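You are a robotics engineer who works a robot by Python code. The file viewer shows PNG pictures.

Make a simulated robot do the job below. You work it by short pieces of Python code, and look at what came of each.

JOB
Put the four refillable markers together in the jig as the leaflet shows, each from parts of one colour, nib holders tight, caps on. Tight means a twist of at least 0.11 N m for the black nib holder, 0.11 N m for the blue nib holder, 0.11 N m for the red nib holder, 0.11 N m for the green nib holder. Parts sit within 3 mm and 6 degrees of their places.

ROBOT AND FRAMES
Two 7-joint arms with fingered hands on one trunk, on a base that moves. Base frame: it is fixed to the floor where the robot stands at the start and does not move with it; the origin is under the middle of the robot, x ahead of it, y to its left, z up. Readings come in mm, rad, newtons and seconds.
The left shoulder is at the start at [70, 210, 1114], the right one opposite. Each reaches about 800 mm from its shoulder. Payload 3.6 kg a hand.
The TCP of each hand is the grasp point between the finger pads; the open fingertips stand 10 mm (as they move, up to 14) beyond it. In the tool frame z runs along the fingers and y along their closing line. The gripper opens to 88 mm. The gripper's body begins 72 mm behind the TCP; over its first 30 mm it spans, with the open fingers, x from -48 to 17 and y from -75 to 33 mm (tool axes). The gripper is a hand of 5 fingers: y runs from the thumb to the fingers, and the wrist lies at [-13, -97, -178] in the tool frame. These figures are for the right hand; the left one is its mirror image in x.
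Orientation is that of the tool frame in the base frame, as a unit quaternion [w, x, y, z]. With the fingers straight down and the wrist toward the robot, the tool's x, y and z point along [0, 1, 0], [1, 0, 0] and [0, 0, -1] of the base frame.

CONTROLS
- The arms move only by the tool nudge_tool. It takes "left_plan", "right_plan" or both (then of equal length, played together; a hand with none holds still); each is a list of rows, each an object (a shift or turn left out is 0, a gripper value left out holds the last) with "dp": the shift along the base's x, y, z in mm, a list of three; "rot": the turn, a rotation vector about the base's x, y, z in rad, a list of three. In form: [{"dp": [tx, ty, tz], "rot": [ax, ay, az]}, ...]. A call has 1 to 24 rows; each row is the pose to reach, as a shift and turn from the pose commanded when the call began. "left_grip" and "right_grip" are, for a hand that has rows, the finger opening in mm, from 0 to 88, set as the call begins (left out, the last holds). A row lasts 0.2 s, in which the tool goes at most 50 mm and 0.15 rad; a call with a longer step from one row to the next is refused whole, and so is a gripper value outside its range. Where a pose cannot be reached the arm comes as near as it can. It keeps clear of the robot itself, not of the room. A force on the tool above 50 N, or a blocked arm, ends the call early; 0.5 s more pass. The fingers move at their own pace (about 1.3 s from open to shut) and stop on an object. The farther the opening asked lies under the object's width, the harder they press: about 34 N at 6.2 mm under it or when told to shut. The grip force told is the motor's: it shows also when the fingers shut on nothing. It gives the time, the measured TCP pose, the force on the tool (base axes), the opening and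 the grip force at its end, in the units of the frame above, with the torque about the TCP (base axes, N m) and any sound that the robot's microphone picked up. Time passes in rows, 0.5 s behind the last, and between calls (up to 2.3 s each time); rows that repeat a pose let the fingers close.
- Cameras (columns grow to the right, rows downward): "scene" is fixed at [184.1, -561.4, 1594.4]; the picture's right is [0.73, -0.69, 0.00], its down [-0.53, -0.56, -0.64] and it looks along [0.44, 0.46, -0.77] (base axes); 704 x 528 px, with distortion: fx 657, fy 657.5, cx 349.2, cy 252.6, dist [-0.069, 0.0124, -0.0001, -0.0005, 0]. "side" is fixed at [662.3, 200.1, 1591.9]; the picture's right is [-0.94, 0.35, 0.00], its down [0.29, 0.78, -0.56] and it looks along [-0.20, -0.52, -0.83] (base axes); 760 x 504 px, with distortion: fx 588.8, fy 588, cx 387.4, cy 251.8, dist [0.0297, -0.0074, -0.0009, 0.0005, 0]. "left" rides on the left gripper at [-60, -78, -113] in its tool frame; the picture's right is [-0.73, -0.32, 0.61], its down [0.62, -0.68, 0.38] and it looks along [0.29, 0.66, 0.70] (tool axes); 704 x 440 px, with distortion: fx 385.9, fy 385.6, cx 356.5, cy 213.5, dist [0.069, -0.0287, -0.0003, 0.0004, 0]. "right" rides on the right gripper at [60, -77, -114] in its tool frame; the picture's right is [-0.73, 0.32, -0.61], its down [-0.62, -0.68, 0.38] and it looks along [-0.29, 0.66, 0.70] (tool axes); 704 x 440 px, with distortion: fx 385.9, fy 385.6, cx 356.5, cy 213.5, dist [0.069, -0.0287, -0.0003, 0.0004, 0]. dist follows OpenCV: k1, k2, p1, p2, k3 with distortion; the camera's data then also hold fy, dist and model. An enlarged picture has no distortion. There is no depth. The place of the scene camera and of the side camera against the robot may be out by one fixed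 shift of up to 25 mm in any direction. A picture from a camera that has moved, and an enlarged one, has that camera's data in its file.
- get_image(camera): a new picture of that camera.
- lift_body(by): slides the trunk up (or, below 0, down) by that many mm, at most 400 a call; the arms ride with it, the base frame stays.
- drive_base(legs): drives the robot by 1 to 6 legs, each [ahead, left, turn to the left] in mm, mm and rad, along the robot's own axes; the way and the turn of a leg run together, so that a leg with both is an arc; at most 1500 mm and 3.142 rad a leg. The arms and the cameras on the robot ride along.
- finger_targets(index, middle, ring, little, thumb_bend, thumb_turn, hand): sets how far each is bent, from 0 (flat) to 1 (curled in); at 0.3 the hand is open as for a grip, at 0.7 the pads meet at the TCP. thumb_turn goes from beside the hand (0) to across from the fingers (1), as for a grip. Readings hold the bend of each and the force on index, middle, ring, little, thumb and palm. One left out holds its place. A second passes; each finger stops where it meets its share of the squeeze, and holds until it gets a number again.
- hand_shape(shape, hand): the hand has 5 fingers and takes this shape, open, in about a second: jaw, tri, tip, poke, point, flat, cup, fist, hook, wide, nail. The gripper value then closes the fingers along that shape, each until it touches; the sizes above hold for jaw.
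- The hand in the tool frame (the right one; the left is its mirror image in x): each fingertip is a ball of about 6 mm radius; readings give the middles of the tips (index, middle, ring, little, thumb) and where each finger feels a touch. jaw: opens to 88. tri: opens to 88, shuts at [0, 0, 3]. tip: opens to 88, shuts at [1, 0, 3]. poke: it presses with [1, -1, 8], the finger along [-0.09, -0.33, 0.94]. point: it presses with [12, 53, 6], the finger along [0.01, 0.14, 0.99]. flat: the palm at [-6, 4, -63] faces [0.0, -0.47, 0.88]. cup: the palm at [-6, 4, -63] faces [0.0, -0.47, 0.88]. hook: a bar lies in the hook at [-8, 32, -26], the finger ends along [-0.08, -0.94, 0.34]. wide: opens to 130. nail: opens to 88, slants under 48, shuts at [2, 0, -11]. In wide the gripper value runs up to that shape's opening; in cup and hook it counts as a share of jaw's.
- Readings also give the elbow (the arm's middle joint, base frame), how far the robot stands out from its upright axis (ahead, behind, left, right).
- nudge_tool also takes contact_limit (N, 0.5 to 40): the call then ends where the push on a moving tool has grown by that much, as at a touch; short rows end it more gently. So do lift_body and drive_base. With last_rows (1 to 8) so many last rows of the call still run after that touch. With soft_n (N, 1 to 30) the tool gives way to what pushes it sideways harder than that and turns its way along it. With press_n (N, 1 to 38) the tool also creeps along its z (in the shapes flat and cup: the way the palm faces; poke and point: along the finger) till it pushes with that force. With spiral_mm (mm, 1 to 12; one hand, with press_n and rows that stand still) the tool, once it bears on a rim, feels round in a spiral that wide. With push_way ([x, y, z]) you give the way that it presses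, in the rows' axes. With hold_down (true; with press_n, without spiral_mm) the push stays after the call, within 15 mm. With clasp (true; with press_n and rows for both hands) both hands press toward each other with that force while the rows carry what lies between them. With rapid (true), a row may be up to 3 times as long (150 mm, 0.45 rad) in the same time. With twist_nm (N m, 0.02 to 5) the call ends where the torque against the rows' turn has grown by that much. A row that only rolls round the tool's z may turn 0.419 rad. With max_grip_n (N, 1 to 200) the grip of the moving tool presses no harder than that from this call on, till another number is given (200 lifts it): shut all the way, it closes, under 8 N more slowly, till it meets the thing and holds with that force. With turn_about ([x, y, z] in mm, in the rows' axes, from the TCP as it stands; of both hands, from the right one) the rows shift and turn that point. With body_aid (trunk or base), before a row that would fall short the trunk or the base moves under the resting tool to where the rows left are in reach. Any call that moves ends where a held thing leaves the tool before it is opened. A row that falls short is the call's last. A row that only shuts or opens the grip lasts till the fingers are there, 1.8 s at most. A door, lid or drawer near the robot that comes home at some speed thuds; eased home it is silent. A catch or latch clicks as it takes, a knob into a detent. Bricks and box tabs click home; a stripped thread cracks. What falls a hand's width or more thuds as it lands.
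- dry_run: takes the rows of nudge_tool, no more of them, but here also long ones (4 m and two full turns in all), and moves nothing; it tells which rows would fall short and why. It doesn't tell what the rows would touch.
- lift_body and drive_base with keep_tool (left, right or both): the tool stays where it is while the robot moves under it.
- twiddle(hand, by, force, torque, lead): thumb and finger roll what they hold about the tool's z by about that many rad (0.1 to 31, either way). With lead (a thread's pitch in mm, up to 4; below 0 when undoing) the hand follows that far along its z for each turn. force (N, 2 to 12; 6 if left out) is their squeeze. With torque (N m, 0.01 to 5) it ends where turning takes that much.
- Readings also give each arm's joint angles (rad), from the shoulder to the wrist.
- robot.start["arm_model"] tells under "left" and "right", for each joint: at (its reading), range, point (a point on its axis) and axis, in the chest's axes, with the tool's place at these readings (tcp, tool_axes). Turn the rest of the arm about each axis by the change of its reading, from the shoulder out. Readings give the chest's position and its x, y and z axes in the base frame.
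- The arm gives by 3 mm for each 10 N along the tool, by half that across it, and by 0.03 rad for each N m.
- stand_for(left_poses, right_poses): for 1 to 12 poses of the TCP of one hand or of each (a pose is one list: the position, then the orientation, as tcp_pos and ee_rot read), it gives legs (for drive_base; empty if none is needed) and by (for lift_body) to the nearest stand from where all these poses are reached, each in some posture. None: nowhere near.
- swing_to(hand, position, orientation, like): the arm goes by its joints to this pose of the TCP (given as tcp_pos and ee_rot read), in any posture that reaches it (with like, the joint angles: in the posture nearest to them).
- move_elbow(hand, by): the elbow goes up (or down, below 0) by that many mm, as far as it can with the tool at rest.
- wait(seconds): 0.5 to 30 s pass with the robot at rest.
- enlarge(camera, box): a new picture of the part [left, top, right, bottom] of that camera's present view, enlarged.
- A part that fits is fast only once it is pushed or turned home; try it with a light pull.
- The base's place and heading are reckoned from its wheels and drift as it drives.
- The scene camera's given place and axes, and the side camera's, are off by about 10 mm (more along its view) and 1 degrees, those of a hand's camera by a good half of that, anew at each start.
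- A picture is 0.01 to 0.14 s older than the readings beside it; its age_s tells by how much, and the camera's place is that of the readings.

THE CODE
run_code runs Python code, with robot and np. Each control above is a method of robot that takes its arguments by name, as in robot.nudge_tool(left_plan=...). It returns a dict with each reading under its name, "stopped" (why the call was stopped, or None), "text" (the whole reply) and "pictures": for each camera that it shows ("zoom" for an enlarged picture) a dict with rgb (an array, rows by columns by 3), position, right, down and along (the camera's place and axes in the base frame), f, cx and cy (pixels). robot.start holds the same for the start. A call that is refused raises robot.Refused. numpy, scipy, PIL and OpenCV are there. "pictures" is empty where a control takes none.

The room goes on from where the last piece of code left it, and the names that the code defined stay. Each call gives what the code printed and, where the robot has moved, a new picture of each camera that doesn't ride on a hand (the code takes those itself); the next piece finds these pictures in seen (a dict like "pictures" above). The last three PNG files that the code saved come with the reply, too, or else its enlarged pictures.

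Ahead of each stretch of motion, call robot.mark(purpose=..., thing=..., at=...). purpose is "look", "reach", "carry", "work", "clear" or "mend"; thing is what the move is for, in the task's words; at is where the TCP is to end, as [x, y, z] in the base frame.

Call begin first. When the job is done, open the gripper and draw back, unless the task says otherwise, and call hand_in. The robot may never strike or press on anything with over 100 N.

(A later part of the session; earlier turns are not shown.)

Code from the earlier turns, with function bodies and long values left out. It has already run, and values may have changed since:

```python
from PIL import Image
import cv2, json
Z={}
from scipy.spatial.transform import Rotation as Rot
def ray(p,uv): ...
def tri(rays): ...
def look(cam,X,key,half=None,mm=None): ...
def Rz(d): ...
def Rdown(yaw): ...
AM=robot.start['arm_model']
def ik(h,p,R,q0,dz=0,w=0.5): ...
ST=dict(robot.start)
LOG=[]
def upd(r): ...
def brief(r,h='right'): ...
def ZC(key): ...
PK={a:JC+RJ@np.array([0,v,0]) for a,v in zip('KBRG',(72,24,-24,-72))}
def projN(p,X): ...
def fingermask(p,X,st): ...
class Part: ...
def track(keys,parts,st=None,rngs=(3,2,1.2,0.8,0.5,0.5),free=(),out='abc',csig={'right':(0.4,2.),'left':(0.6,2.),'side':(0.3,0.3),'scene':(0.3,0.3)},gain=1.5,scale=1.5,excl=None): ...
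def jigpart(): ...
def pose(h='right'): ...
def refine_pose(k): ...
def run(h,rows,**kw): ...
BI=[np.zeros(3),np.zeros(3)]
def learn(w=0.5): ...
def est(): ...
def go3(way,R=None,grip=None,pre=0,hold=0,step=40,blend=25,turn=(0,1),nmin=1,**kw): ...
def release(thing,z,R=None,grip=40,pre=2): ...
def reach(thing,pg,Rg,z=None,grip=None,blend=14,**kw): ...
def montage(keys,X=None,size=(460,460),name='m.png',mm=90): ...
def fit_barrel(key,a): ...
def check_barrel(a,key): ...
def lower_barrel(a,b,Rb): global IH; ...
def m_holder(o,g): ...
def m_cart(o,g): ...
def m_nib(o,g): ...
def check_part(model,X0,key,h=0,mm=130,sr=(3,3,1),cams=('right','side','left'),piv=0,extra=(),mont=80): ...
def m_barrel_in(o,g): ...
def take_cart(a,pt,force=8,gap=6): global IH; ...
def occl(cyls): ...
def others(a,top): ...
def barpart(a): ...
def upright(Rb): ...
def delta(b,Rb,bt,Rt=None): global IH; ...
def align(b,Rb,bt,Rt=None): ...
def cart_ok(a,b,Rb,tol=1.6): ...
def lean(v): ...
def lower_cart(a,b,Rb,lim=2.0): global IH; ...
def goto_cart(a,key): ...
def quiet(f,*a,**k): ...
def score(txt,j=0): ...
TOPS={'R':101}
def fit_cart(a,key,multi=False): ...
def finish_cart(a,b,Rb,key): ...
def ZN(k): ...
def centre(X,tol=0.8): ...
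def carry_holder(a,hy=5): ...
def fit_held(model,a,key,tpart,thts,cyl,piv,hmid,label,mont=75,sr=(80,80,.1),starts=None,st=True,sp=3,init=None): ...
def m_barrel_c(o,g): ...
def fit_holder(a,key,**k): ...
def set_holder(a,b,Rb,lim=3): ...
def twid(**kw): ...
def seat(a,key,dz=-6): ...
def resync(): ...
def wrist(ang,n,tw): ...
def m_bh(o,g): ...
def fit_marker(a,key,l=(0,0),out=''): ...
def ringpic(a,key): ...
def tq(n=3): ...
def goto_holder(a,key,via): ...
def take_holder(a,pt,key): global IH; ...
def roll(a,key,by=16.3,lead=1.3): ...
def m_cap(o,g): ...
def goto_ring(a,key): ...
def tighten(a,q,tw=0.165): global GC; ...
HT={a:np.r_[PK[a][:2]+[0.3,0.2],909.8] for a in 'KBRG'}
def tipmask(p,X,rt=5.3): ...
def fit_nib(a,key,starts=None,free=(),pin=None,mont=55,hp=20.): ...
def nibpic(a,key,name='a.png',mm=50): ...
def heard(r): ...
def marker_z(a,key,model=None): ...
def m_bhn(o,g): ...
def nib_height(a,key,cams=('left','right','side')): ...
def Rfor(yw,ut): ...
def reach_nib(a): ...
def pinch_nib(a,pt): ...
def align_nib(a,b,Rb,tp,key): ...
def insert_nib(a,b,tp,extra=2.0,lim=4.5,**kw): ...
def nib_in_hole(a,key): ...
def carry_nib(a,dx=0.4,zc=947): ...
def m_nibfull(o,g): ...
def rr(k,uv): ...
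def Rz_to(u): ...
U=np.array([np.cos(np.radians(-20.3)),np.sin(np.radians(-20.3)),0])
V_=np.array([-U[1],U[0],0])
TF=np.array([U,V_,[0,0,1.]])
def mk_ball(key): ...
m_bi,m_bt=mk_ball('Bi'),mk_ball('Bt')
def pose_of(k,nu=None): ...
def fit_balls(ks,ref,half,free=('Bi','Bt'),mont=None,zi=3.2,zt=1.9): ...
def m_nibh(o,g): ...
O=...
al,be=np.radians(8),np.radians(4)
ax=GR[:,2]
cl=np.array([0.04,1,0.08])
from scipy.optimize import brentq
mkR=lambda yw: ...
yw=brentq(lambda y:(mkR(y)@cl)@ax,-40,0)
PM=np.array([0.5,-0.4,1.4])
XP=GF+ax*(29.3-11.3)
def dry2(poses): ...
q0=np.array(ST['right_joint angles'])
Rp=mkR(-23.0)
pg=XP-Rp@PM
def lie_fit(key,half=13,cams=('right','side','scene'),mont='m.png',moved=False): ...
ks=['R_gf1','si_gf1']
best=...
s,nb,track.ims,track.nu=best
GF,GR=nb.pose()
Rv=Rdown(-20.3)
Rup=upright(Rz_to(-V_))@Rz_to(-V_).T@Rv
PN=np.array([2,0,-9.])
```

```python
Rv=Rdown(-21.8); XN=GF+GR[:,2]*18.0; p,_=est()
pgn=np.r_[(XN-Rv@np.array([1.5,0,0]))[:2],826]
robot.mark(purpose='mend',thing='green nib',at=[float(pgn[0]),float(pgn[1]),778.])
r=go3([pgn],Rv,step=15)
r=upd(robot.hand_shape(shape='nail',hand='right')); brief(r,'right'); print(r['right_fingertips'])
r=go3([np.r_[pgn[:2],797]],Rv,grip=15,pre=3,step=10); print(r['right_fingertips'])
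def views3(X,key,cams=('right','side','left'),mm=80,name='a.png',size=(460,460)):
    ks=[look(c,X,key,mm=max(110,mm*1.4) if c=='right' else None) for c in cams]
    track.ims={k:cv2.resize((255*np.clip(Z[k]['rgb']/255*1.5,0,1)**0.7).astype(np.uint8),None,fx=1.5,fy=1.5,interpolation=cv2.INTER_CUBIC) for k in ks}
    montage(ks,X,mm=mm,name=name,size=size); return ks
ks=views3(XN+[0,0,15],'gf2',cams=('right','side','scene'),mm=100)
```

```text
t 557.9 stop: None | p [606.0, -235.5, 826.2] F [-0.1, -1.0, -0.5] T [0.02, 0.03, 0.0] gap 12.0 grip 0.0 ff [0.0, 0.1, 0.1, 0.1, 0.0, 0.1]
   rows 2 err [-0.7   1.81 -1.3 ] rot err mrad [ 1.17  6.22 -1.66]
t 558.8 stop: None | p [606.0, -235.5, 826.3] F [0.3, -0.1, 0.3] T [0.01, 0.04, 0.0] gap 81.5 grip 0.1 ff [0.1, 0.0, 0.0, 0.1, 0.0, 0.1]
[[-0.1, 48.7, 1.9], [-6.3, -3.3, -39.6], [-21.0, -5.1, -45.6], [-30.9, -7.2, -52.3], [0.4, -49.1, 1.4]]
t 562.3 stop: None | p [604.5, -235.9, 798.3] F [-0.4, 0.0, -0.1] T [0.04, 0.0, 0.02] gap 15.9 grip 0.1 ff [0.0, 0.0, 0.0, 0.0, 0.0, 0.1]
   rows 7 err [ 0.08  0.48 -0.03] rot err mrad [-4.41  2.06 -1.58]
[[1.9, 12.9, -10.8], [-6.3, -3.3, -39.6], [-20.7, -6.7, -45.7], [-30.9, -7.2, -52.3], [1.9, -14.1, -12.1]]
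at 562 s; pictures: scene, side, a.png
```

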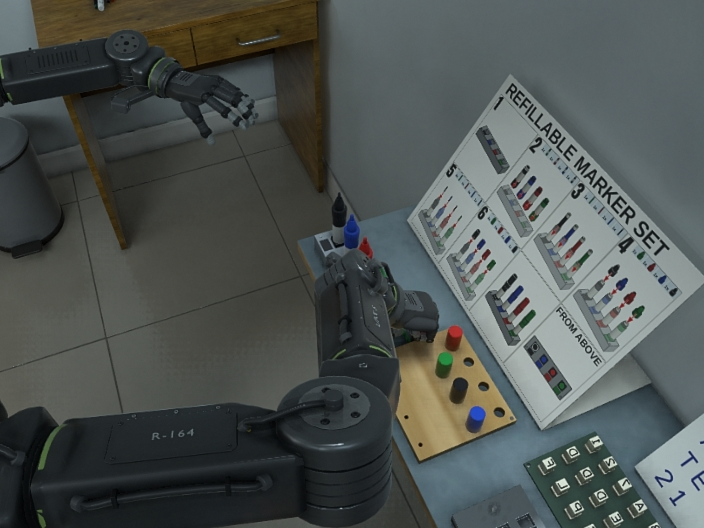

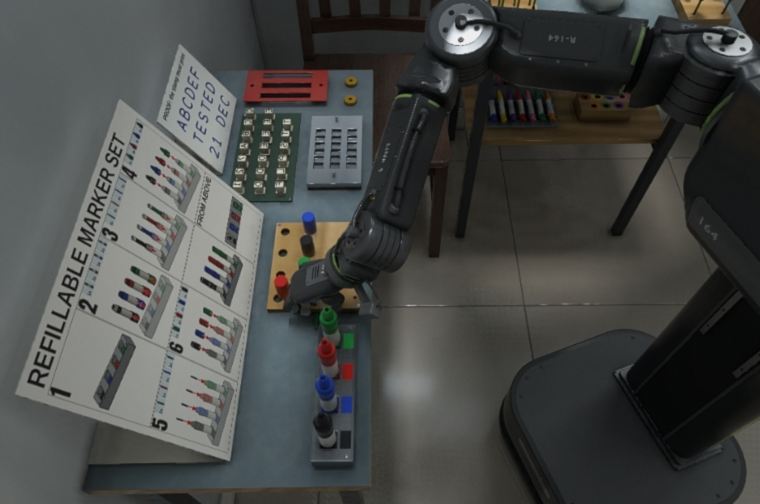

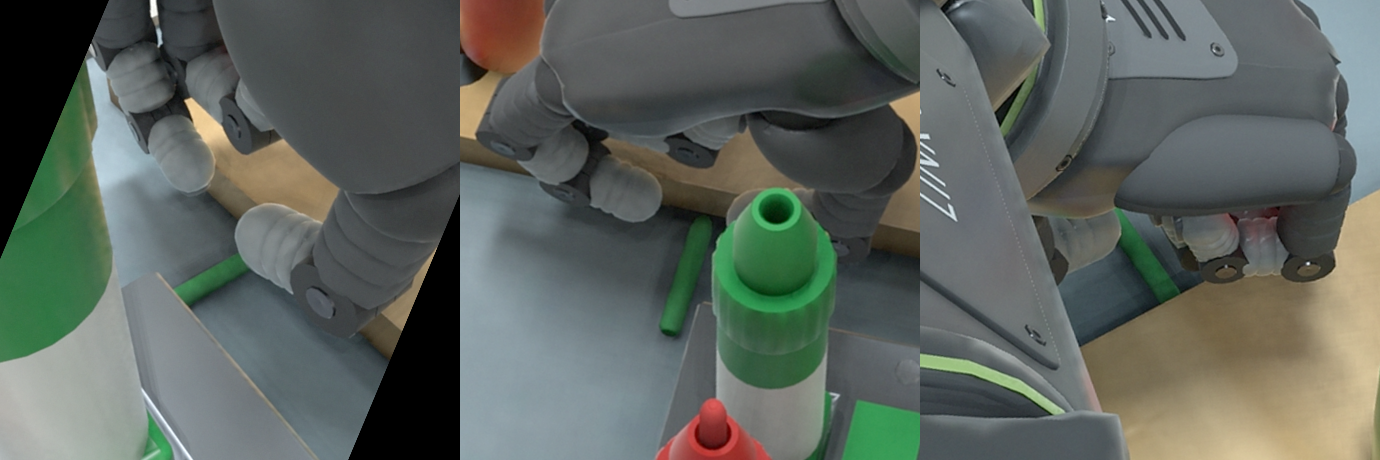

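```python
def mont_ray(k,uvm,X,mm,size=(460,460)):
    p=ZC(k); uv,z=projN(p,np.array([X],float)); c=uv[0]; f=size[0]/(mm*p['f']/z[0]); up=projN(p,np.array([X],float)+[0,0,5])[0][0]-uv[0]; ang=np.degrees(np.arctan2(up[0],-up[1]))
    M=cv2.getRotationMatrix2D((float(c[0]),float(c[1])),ang,f); M[:,2]+=np.array(size)/2-c; Mi=cv2.invertAffineTransform(M); return ray(p,Mi@np.r_[uvm,1])
X=XN+[0,0,15]; p,R=pose()
for nm,a_,b_ in [('thumb IP hub',(320,302),(845-460,249)),('index DIP hub',(141,137),(562-460,194)),('middle DIP hub',(235,125),(692-460,152))]:
    x,e=tri([mont_ray(ks[0],a_,X,100),mont_ray(ks[1],b_,X,100)]); print(nm,TF@x,'tool',R.T@(x-p),e)
ks2=views3(XN+[0,0,25]-30*V_,'gf2b',cams=('scene','left','side'),mm=130,size=(520,520))
ri=robot.get_image(camera='right')['pictures']['right']['rgb']; Image.fromarray(cv2.resize((255*(ri/255)**0.7).astype(np.uint8),None,fx=2,fy=2,interpolation=cv2.INTER_CUBIC)).save('c.png')
```

```text
thumb IP hub [615.26   1.61 823.81] tool [ 10.79 -36.09 -26.89] [0.7238989384201988, 0.7238989384201091]
index DIP hub [678.27  -5.22 810.02] tool [  5.77  27.08 -13.08] [0.3801883856278236, 0.38018838562780105]
middle DIP hub [651.67 -11.68 827.44] tool [ -1.51   0.67 -30.46] [0.7815450505932585, 0.7815450505931092]
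at 562 s; pictures: a.png, c.png
```

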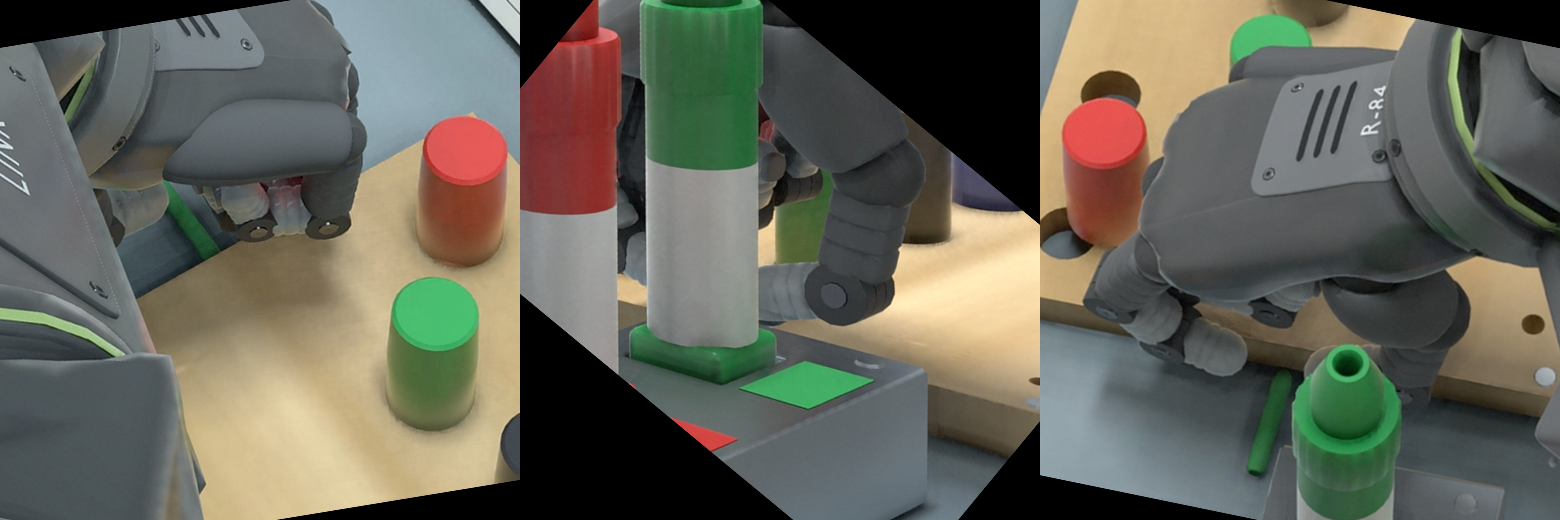

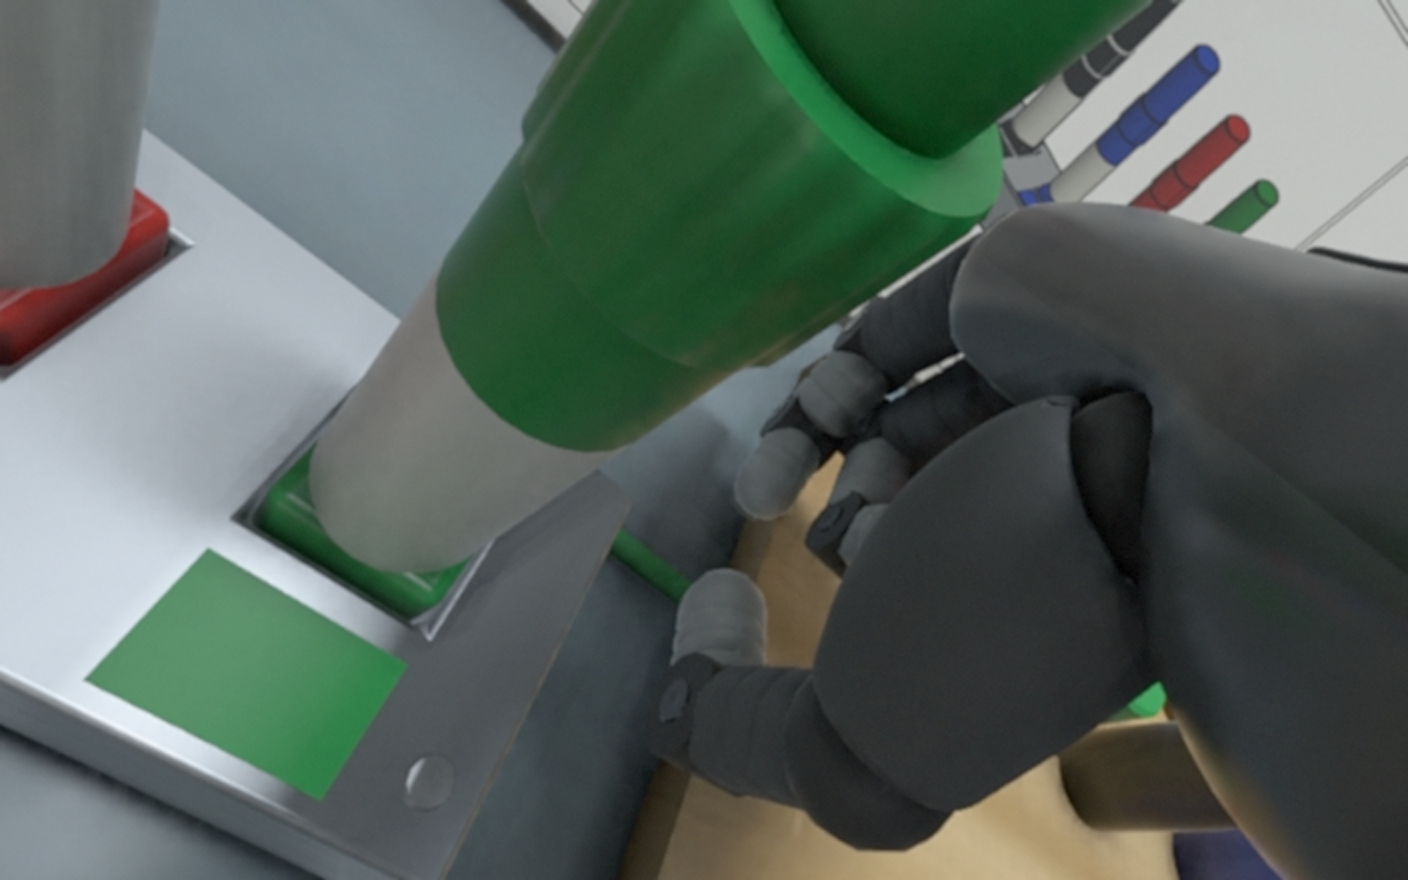

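```python
X2=XN+[0,0,25]-30*V_
x,e=tri([mont_ray(ks[0],(320,302),X,100),mont_ray(ks2[1],(833-520,294),X2,130,(520,520))]); print('thumb IP hub',TF@x,'tool',R.T@(x-p),e)
x,e=tri([mont_ray(ks2[2],(1105-1040,309),X2,130,(520,520)),mont_ray(ks[0],(100,75),X,100)]); print('index PIP hub?',TF@x,'tool',R.T@(x-p),e)
for nm,uv in [('little DIP',(256,232)),('little PIP',(327,229))]:
    o,d=mont_ray(ks2[0],uv,X2,130,(520,520))
    for xx in (-36,-42): t=(xx-R[:,0]@(o-p))/(R[:,0]@d); print(nm,xx,R.T@(o+t*d-p),TF@(o+t*d))
print('TCP',TF@p)
def fit_lying(key,half=13,zb=-12.6,xb=1.5,cams=('right','side','scene'),mm=70):
    ks=[look(c,XN,key,mm=110 if c=='right' else None) for c in cams]; p,R=pose()
    nb=Part(m_nibfull,GF,GR,sp=(1,1,.2),sr=(10,10,40),piv=15)
    bi=Part(m_bi,p+R@[xb,half,zb+.4],Rz_to(R@[0,-1,.1]),sp=1.5,sr=(.1,.1,.1),piv=0); bt=Part(m_bt,p+R@[xb,-half-1,zb-.5],Rz_to(R@[0,1,.1]),sp=1.5,sr=(.1,.1,.1),piv=0)
    bi.vis=['right','side']; bt.vis=['right']
    ex=lambda k,pp,XX,j,ps: occl(others('K',TOPS))(k,pp,XX,j,ps)
    g,t=quiet(track,ks,[nb,bi,bt,jigpart()],st=None,out='',rngs=(2,1.5,1,.8,.6,.5),excl=ex,csig={'right':(0.7,2.),'left':(.6,2.),'side':(.3,.3),'scene':(.3,.3)}); refine_pose(ks[0]); p,R=pose(); montage(ks,XN+[0,0,8],mm=mm)
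    print([l for l in t.split('\n') if l][0]); A,B=bi.pose()[0],bt.pose()[0]
    print('   index',TF@A,R.T@(A-p),'thumb',TF@B,R.T@(B-p),'TCP',TF@p,'nib foot',TF@nb.pose()[0],'top',TF@nb.at(29.3)); learn(); return nb,A,B
nb,A,B=fit_lying('gf2c')
```

```text
thumb IP hub [617.26  -1.85 816.87] tool [  7.42 -34.   -19.92] [1.0674429753930024, 1.0674429753928718]
index PIP hub? [691.95  -5.69 821.45] tool [  5.63  40.78 -24.52] [2.3749070227861457, 2.374907022785943]
little DIP -36 [-36.    -4.68 -38.04] [645.37 -45.98 835.19]
little DIP -42 [-42.    -8.53 -48.92] [641.36 -51.82 846.1 ]
little PIP -36 [-36.    16.06 -22.56] [666.09 -46.63 819.7 ]
little PIP -42 [-42.    11.92 -33.65] [661.79 -52.46 830.83]
TCP [651.03 -10.31 796.97]
inliers {('R_gf2c', 0): '29/29', ('R_gf2c', 1): '18/19', ('R_gf2c', 2): '19/20', ('R_gf2c', 3): '1/1', ('si_gf2c', 0): '50/50', ('si_gf2c', 1): '20/20', ('si_gf2c', 3): '12/16', ('sc_gf2c', 0): '35/38', ('sc_gf2c', 3): '0/0'}
   index [663.56  -9.44 809.38] [  2.42  13.29 -12.4 ] thumb [636.51  -9.24 810.17] [  1.84 -13.75 -13.17] TCP [650.19 -11.55 797.  ] nib foot [651.71   8.25 783.7 ] top [650.82 -21.04 784.01]
   true-cmd [-0.65 -2.    0.07] [ -6.5   -0.63 -13.97]
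at 562 s; pictures: m.png
```

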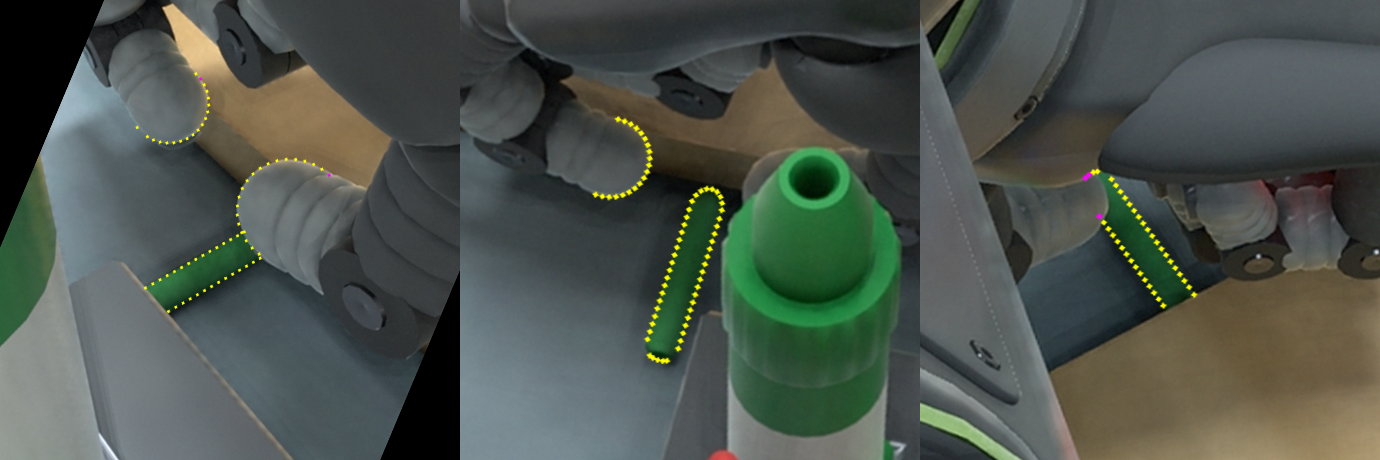

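```python
GF,GR=nb.pose(); d=1.1*U+1.4*V_
robot.mark(purpose='mend',thing='green nib',at=(pose()[0]+d-[0,0,21]).tolist())
r=run('right',[{'dp':(d*.7-[0,0,4]).tolist()},{'dp':(d-[0,0,10]).tolist()},{'dp':(d-[0,0,15]).tolist()},{'dp':(d-[0,0,17]).tolist()}],contact_limit=3)
if r['stopped'] is None:
    r=run('right',[{'dp':[0,0,0]}]*5,press_n=3); print([l for l in r['text'].split('\n') if not l.startswith(('left','right_j','chest'))][:30])
nb,A,B=fit_lying('gf3')
```

```text
t 563.7 stop: None | p [608.5, -234.2, 780.6] F [0.3, -0.5, -0.4] T [0.03, -0.02, 0.0] gap 15.9 grip 0.2 ff [0.0, 0.0, 0.1, 0.0, 0.0, 0.0]
t 564.9 stop: None | p [609.0, -234.3, 775.2] F [-0.4, -0.2, 0.9] T [-0.01, 0.01, 0.02] gap 15.9 grip 0.0 ff [0.9, 0.1, 0.0, 0.1, 0.0, 0.0]
['time_s: 564.9', 'right_tcp_pos: [609.0, -234.3, 775.2]', 'right_ee_rot: [0.002, 0.828, 0.56, -0.001]', 'right_force: [-0.4, -0.2, 0.9]', 'right_mean force: [0.33, 0.1, -0.05]', 'right_wrist_torque: [-0.01, 0.01, 0.02]', 'right_finger_gap: 15.9', 'right_grip_force: 0.0', 'right_shape: nail', 'right_bend: [0.72, 0.93, 0.95, 0.96, 0.5, 1.0]', 'right_finger forces: [0.9, 0.1, 0.0, 0.1, 0.0, 0.0]', 'right_fingertips: [[1.9, 12.9, -10.8], [-6.3, -3.3, -39.6], [-20.7, -6.7, -45.7], [-30.9, -7.2, -52.3], [1.9, -14.1, -12.1]]', 'right_touch: [[4.5, 9.2, -4.6], -, -, -, -]', 'right_elbow: [318.4, -389.8, 1089.4]', "right joints allow a turn about the tool's z of: [1.396, -0.698]", 'trunk travel left (down, up): [-644.0, 296.0]', 'robot x, y, heading: [-1.9, -0.1, -0.003]', 'stands out: [657.0, 267.0, 506.0, 463.0]']
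inliers {('R_gf3', 0): '27/30', ('R_gf3', 1): '20/20', ('R_gf3', 2): '19/20', ('R_gf3', 3): '4/4', ('si_gf3', 0): '47/48', ('si_gf3', 1): '20/20', ('si_gf3', 3): '12/16', ('sc_gf3', 0): '13/13', ('sc_gf3', 3): '0/1'}
   index [665.21  -7.79 787.68] [  2.56  12.93 -12.85] thumb [638.43  -7.67 788.09] [  1.94 -13.84 -13.32] TCP [652.24 -10.06 774.81] nib foot [651.67   8.34 783.71] top [650.77 -20.94 784.03]
   true-cmd [ 0.26 -2.25 -0.03] [ -7.58  -3.82 -12.97]
at 565 s; pictures: scene, side, m.png
```

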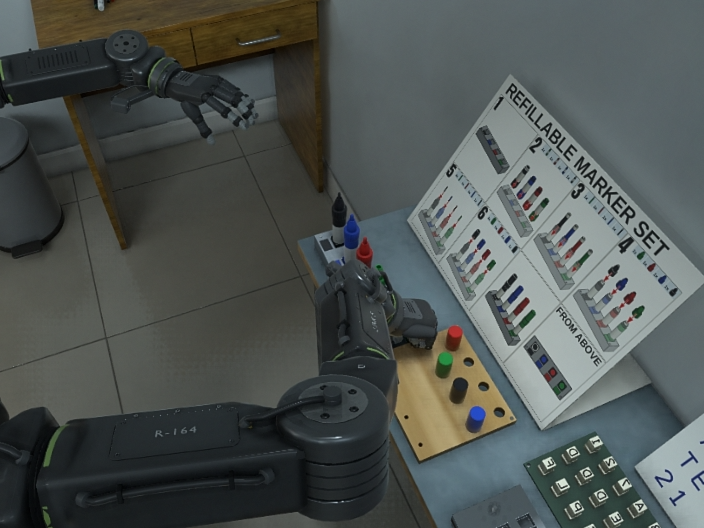

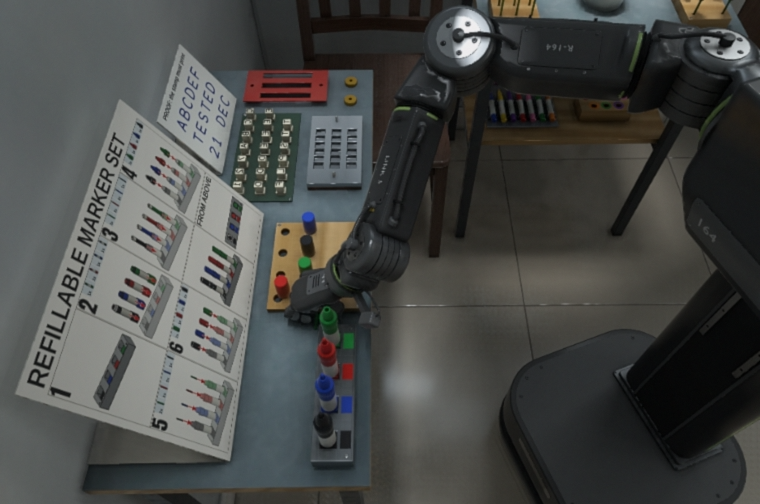

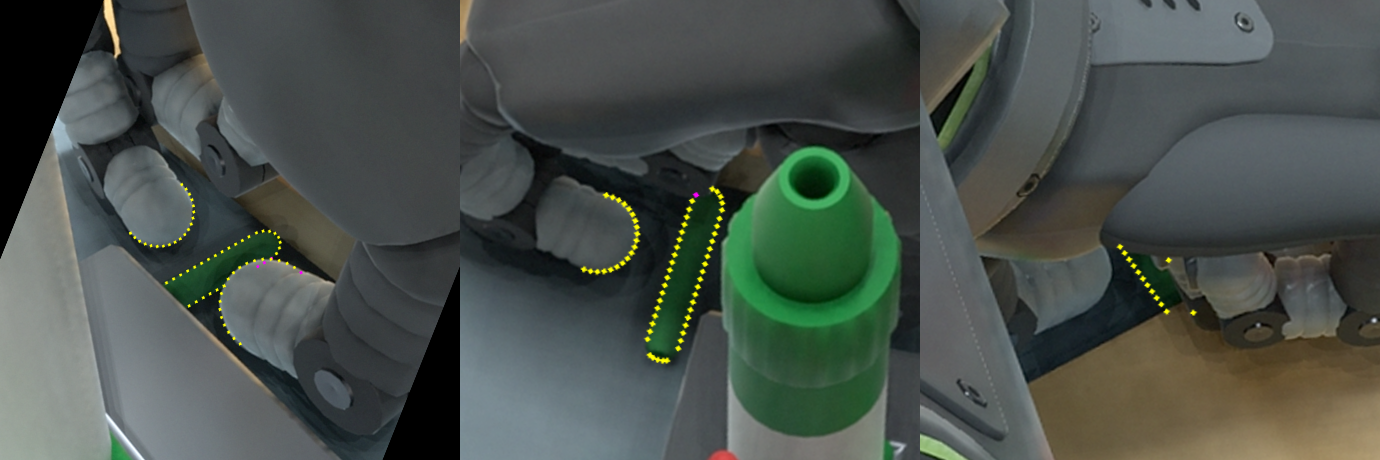

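```python
r=run('right',[{'dp':[0,0,0]}]*4,press_n=3); print(r['right_mean force'],r.get('right_touch'))
ok=r['right_finger forces'][4]>0.4 and r['right_finger forces'][0]>0.4 and max(r['right_finger forces'][1:4])<0.5
if ok:
    r=run('right',[{'dp':[0,0,0]}]*7,press_n=3,right_grip=0,max_grip_n=5); print(r['right_mean force'],r.get('right_touch'),r['right_fingertips'][0],r['right_fingertips'][4],heard(r))
ks=views3(XN+[0,0,4],'gf4',cams=('right','side','scene'),mm=60)
```

```text
t 566.0 stop: None | p [609.3, -234.0, 775.4] F [0.2, 0.6, 3.3] T [0.04, -0.03, -0.02] gap 15.3 grip 0.1 ff [3.2, 0.0, 0.0, 0.0, 0.1, 0.0]
[-0.28, -0.11, 2.25] [[4.8, 9.9, -4.9], None, None, None, None]
at 566 s; pictures: scene, side, a.png
```

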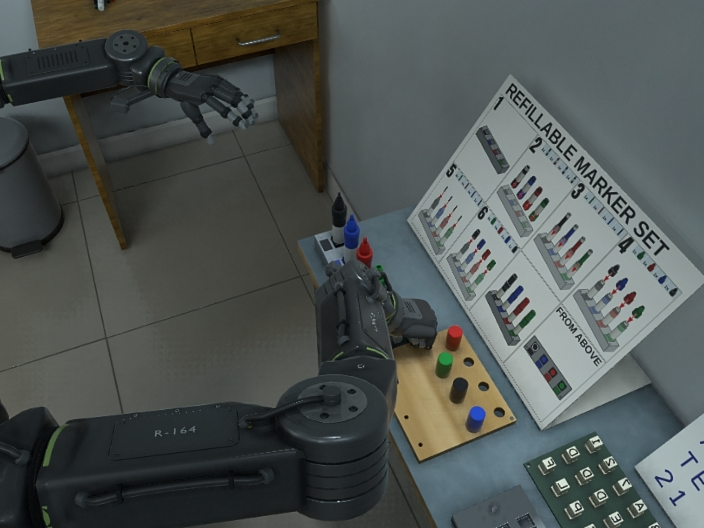

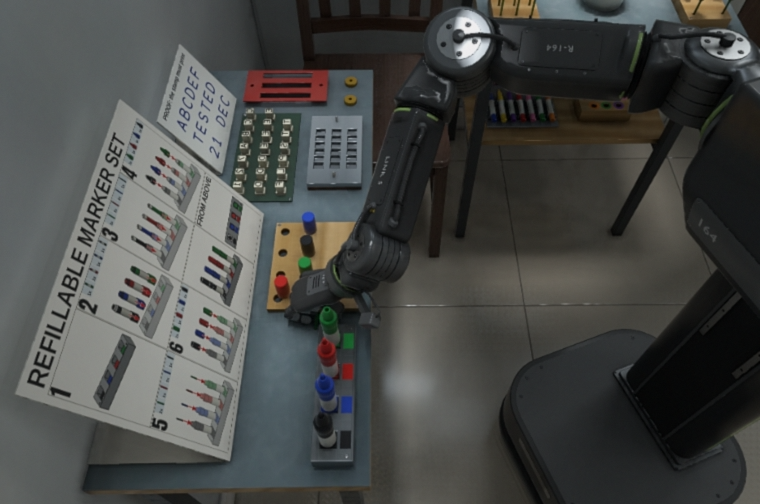

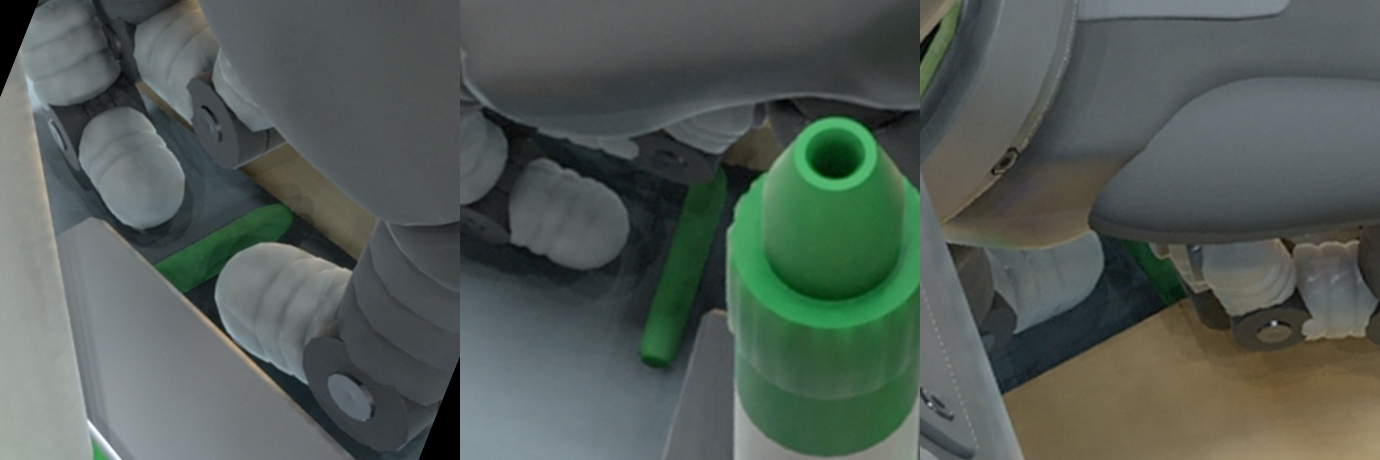

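```python
r=run('right',[{'dp':[0,0,0]}]*7,press_n=3,right_grip=0,max_grip_n=5); print(r['right_mean force'],r.get('right_touch'),r['right_fingertips'][0],r['right_fingertips'][4],heard(r))
ks=views3(XN+[0,0,4],'gf5',cams=('right','side','scene'),mm=60)
```

```text
t 568.1 stop: None | p [608.8, -233.9, 774.7] F [-0.3, 0.0, 2.8] T [-0.01, 0.0, -0.03] gap 2.1 grip 5.0 ff [5.8, 0.0, 0.0, 0.0, 3.8, 0.0]
[0.64, -0.12, 2.74] [[2.9, 2.8, -6.2], None, None, None, [1.5, -5.1, -7.6]] [3.0, 5.0, -11.2] [2.7, -8.9, -11.9] []
at 568 s; pictures: scene, side, a.png
```

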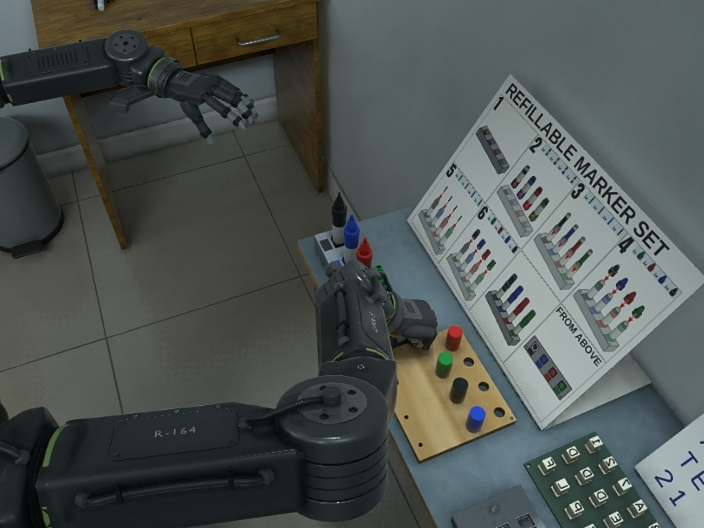

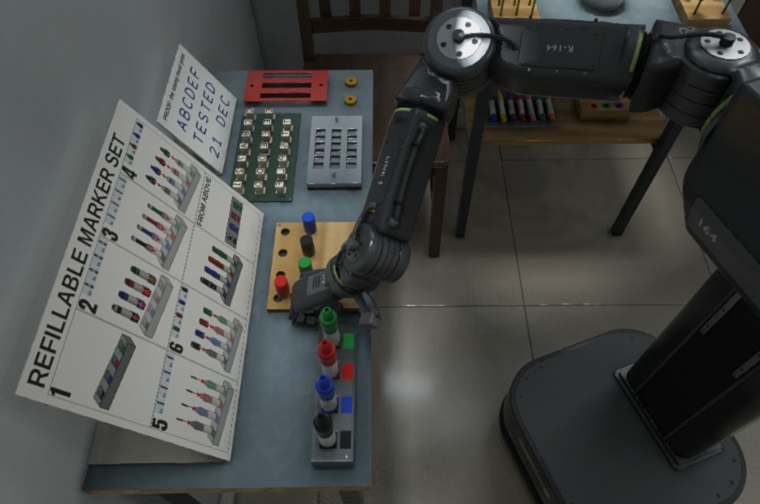

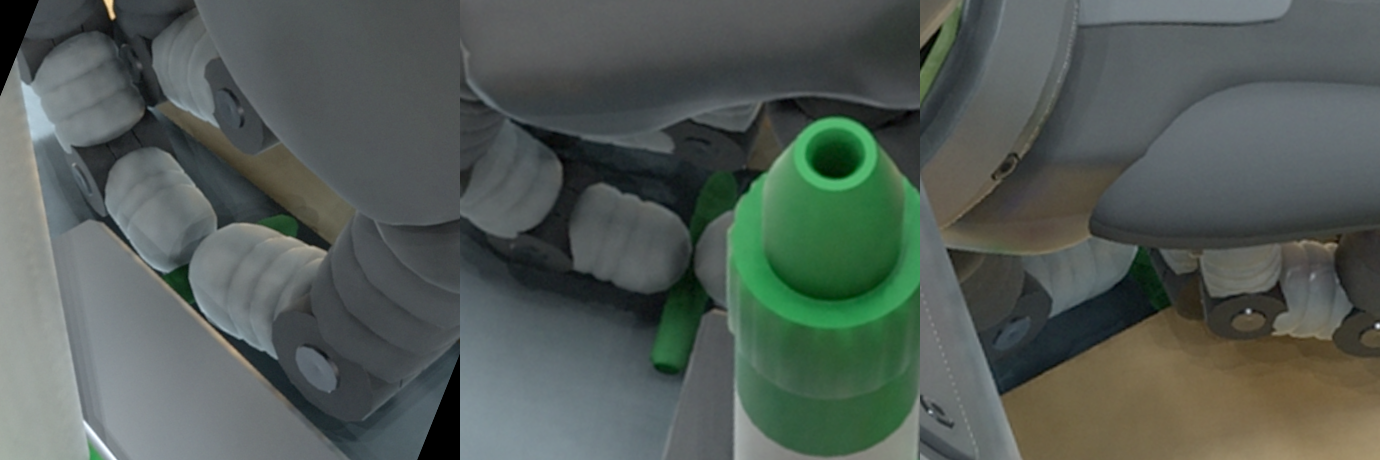

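```python
resync(); p,R=pose(); robot.mark(purpose='mend',thing='green nib',at=(p+[0,0,12]).tolist())
r=run('right',[{'dp':[0,0,5]},{'dp':[0,0,12]}]); print(r.get('right_touch'),r['right_fingertips'][0],r['right_fingertips'][4],heard(r))
ks=views3(XN+[0,0,14],'gf6',cams=('right','side','scene'),mm=60)
```

```text
t 569.1 stop: None | p [608.7, -235.1, 785.5] F [-0.3, 0.6, 0.1] T [-0.01, -0.02, 0.02] gap 1.3 grip 4.7 ff [2.7, 0.0, 0.0, 0.0, 2.8, 0.1]
[[2.6, 0.5, -8.6], None, None, None, [0.8, -4.2, -7.5]] [2.3, 3.6, -11.2] [2.7, -8.9, -11.9] []
at 569 s; pictures: scene, side, a.png
```

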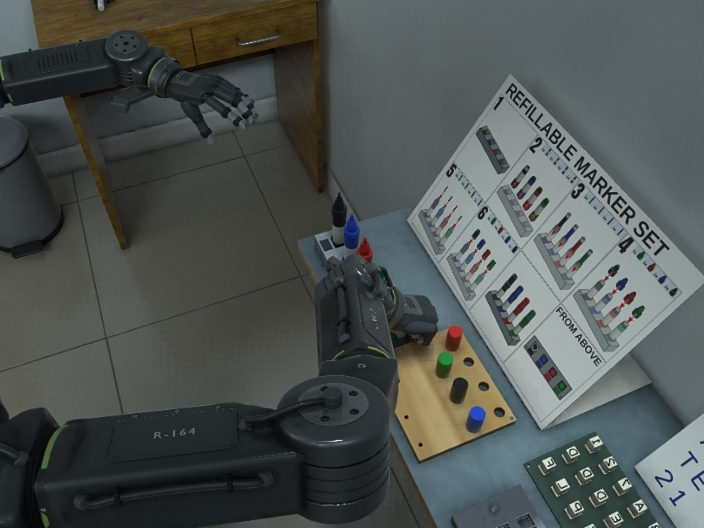

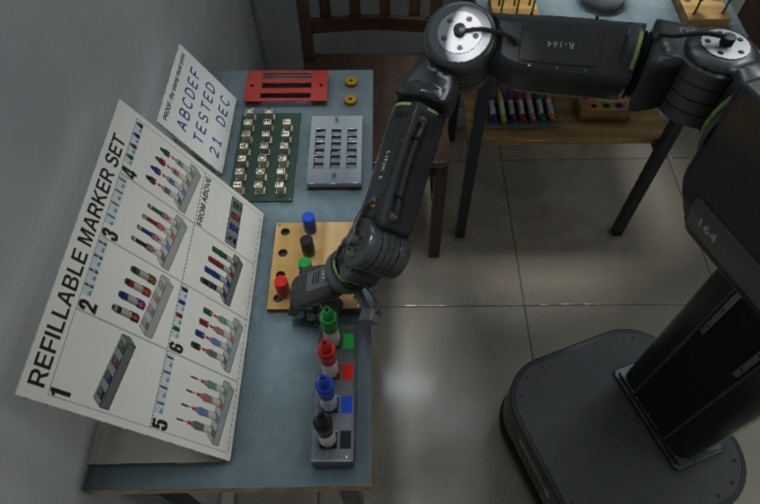

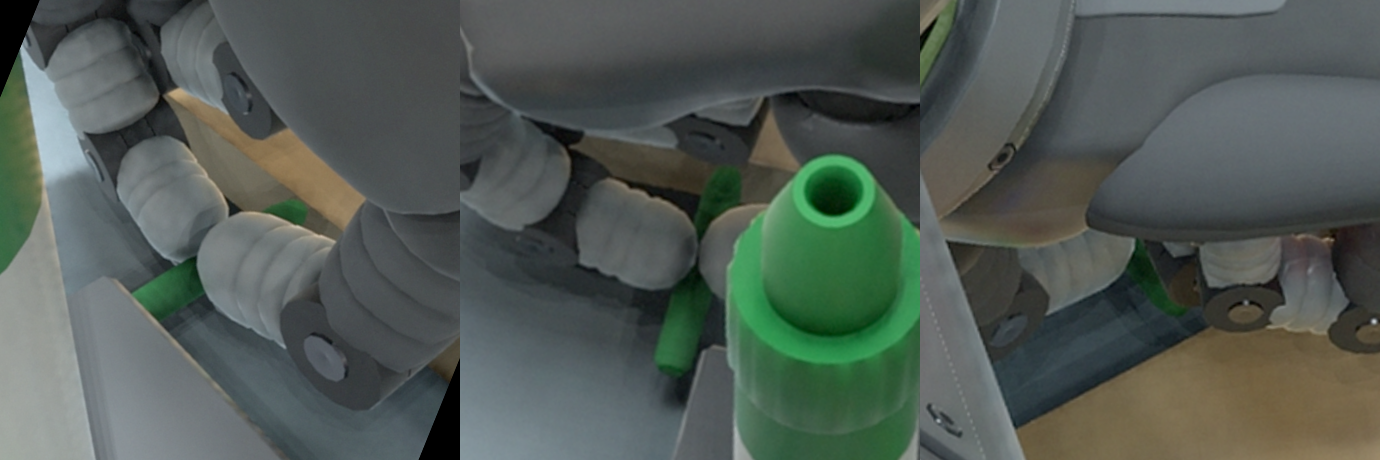

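```python
def nailmask(p,X):
    tp,R=pose(); B=[]
    def cap(a,b,r0,r1):
        for t in np.linspace(0,1,8): B.append((np.array(a)+(np.array(b)-np.array(a))*t,r0+(r1-r0)*t))
    cap([2.5,4.5,-12.8],[1,20,-14],5.9,7); cap([1,20,-14],[2,36,-27],7.5,8); cap([2.3,-8.6,-13.3],[0,-28,-18],6.8,9); cap([0,-28,-18],[3,-36,-48],9,11); cap([3,-36,-48],[4,-28,-75],12,14)
    o=p['position']; d=X-o; L=np.linalg.norm(d,axis=1); d=d/L[:,None]; m=np.zeros(len(X),bool)
    for c,r in B:
        c=tp+R@c; t=d@(c-o); m|=(np.linalg.norm(o+d*t[:,None]-c,axis=1)<r)&(t<L+1)
    return m
NIH=(np.array([18.6,-2.2,-8.4]),np.array([-1.,0,0]))
def fit_nail(key,cams,target=None,mm=60):
    global NIH
    p,R=pose(); X=p+R@(NIH[0]+NIH[1]*10); ks=[look(c,X,key,mm=110 if c=='right' else None) for c in cams]
    if target: ks.append(look('left',X-[0,0,45],key+'w',mm=240))
    oc=occl(([(1,4.5,100,122),(1,8,90,112)]+others(target,TOPS)) if target else others('K',TOPS)); ex=lambda k,pp,XX,j,ps: oc(k,pp,XX,j,ps)|nailmask(pp,XX); best=None
    for o,l in [((0,0,0),(0,0)),((0,0,0),(.08,0)),((0,0,0),(-.08,0)),((0,0,0),(0,.08)),((0,0,0),(0,-.08)),((0,1.2,0),(0,0)),((0,-1.2,0),(0,0)),((1.5,0,0),(0,0)),((-1.5,0,0),(0,0))]:
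        u=NIH[1]+[0,l[0],l[1]]; u/=np.linalg.norm(u); b=p+R@(NIH[0]+NIH[1]*16-u*16+o)
        nb=Part(m_nibfull,b,Rz_to(R@u),sp=2,sr=(100,100,100),piv=16); parts=[nb]+([Part(m_bh,PK[target]+[0.3,0.2,-23.7],sp=(1,1,.6),sr=(15,15,.1),piv=12)] if target else [])+[jigpart()]
        g,t=quiet(track,ks,parts,st=None,out='',rngs=(2,1.5,1,.7,.5,.5),excl=ex); s=score(t)
        if best is None or s[0]>best[0][0]: best=(s,parts,track.nu,track.ims,t)
        if s[0]>0.9*s[1] and s[1]>40: break
    s,parts,track.nu,track.ims,t=best; refine_pose(ks[0]); montage(ks[:len(cams)],X,mm=mm); p,R=pose(); b,Rb=parts[0].pose(); NIH=(R.T@(b-p),R.T@Rb[:,2])
    print(s,'foot in hand',NIH[0],'at pinch',NIH[0]+16*NIH[1],'axis',NIH[1]*57.3)
    if target:
        tp=parts[1].at(122.1); print('   ',score(t,1),'foot - hole',b-tp,'lean',Rb[:2,2]*57.3); learn(); return b,Rz_to(Rb[:,2]),tp
fit_nail('gf6',('right','side','scene'))
r=upd(robot.wait(seconds=2)); brief(r,'right'); print(r.get('right_touch'),heard(r))
fit_nail('gf7',('right','side','scene'))
```

```text
(54, 56) foot in hand [ 18.66  -3.49 -10.19] at pinch [ 2.68 -3.07 -9.59] axis [-57.24   1.5    2.17]
t 571.1 stop: None | p [608.8, -235.2, 785.7] F [-0.5, -1.2, -0.4] T [0.01, 0.0, -0.01] gap 0.0 grip 5.1 ff [3.7, 0.1, 0.0, 0.0, 4.0, 0.1]
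[[2.2, 0.4, -6.1], None, None, None, [3.6, -4.4, -8.4]] []
(68, 76) foot in hand [17.77 -3.23 -7.57] at pinch [ 1.88 -2.21 -9.07] axis [-56.93   3.65  -5.35]
at 571 s; pictures: scene, side, m.png
```

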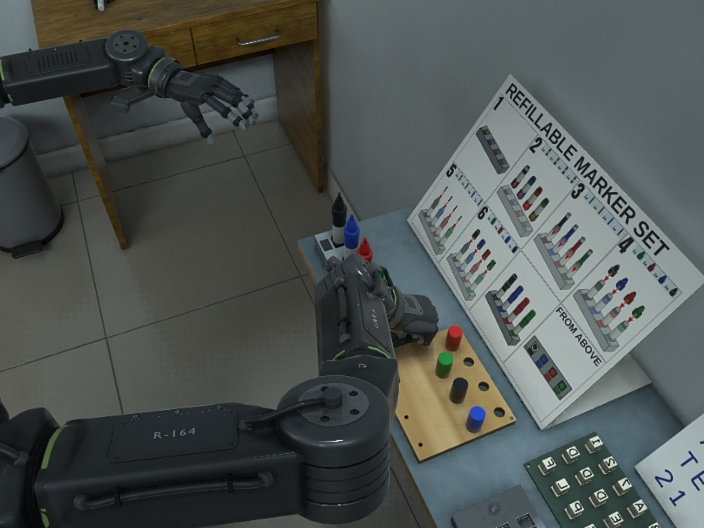

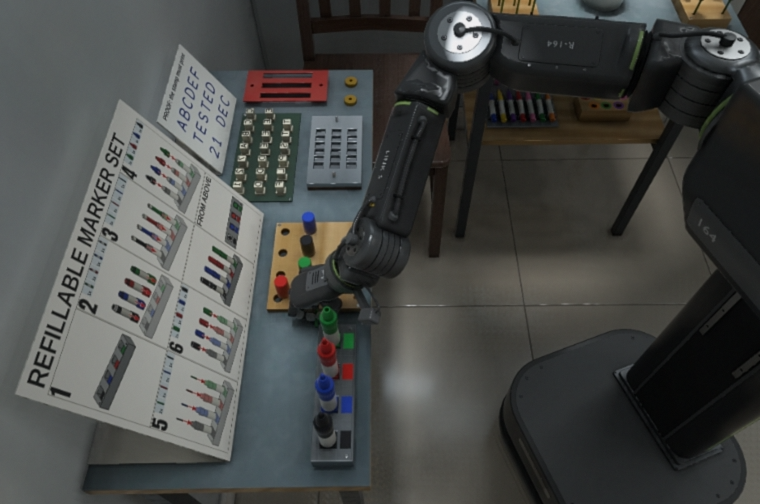

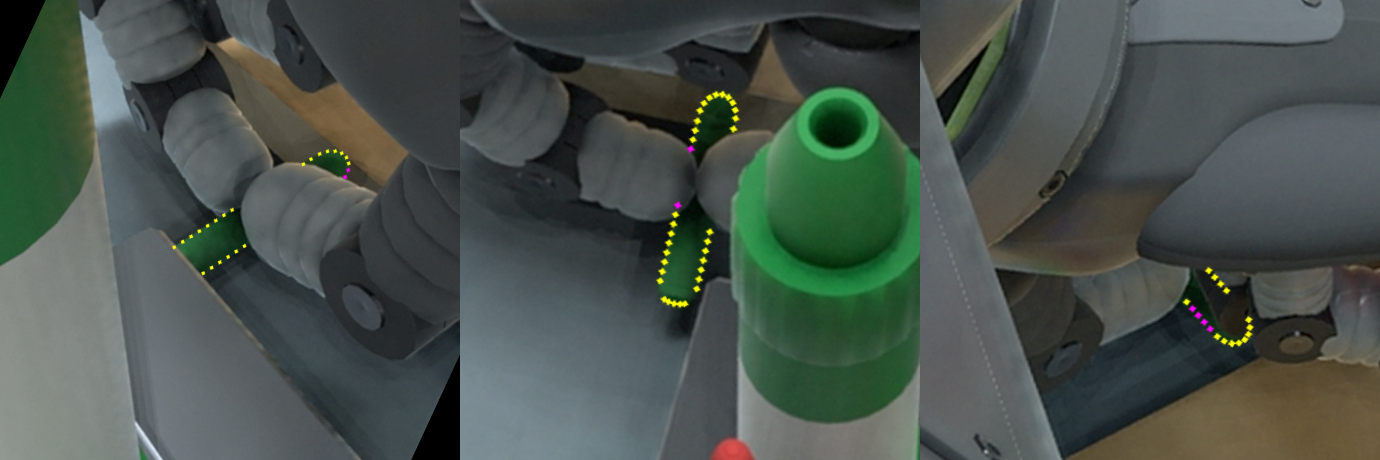

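```python
ka=look('right',pose()[0]+pose()[1]@np.array([2,-2,-9.]),'gf7b',mm=110)
def canon(k,ref):
    a,b=Z[k],Z[ref]; s=b['f']/a['f']; M=np.array([[s,0,b['cx']-s*a['cx']],[0,s,b['cy']-s*a['cy']]]); return cv2.warpAffine(a['rgb'],M,b['rgb'].shape[1::-1],flags=cv2.INTER_CUBIC)
ims=[canon(k,ka)[90:350,200:500] for k in ('R_gf5','R_gf6',ka)]
print([ (Z[k]['f'],Z[k]['cx'],Z[k]['cy'],np.round(Z[k]['along'],3)) for k in ('R_gf5','R_gf6',ka)])
Image.fromarray(cv2.resize((255*np.clip(np.hstack(ims)/255*1.8,0,1)**0.7).astype(np.uint8),None,fx=1.6,fy=1.6,interpolation=cv2.INTER_CUBIC)).save('a.png')
```

```text
[(841.3, 299.3, 77.7, array([ 0.5 , -0.52, -0.69])), (840.9, 366.8, 100.3, array([ 0.5 , -0.52, -0.69])), (853.4, 333.8, 72.4, array([ 0.5 , -0.52, -0.69]))]
at 571 s; pictures: a.png
```

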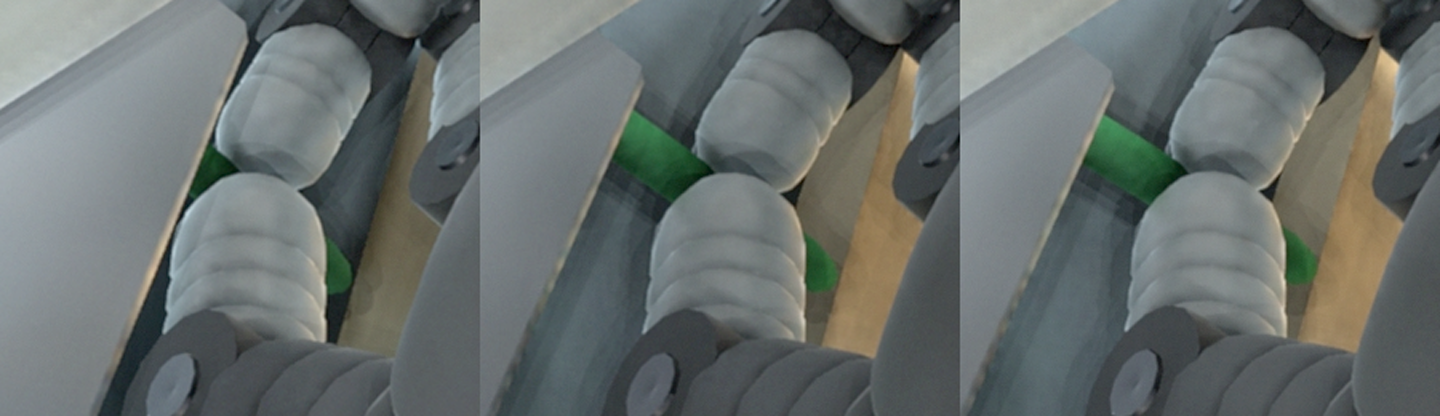

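```python
r=upd(robot.wait(seconds=2)); brief(r,'right'); print(r.get('right_touch'),heard(r))
kb=look('right',pose()[0]+pose()[1]@np.array([2,-2,-9.]),'gf8',mm=110)
ims=[canon(k,ka)[90:350,200:500] for k in ('R_gf6',ka,kb)]
Image.fromarray(cv2.resize((255*np.clip(np.hstack(ims)/255*1.8,0,1)**0.7).astype(np.uint8),None,fx=1.6,fy=1.6,interpolation=cv2.INTER_CUBIC)).save('a.png')
fit_nail('gf8',('right','side'))
```

```text
t 573.1 stop: None | p [608.7, -235.2, 785.7] F [-0.3, -0.2, -0.2] T [0.01, 0.02, -0.01] gap 0.0 grip 5.6 ff [3.7, 0.0, 0.0, 0.1, 3.8, 0.0]
[[2.2, 0.2, -7.2], None, None, None, [3.1, -4.1, -8.0]] []
(56, 58) foot in hand [18.21 -3.54 -8.03] at pinch [ 2.3  -2.62 -9.55] axis [-56.95   3.3   -5.43]
at 573 s; pictures: scene, side, a.png, m.png
```

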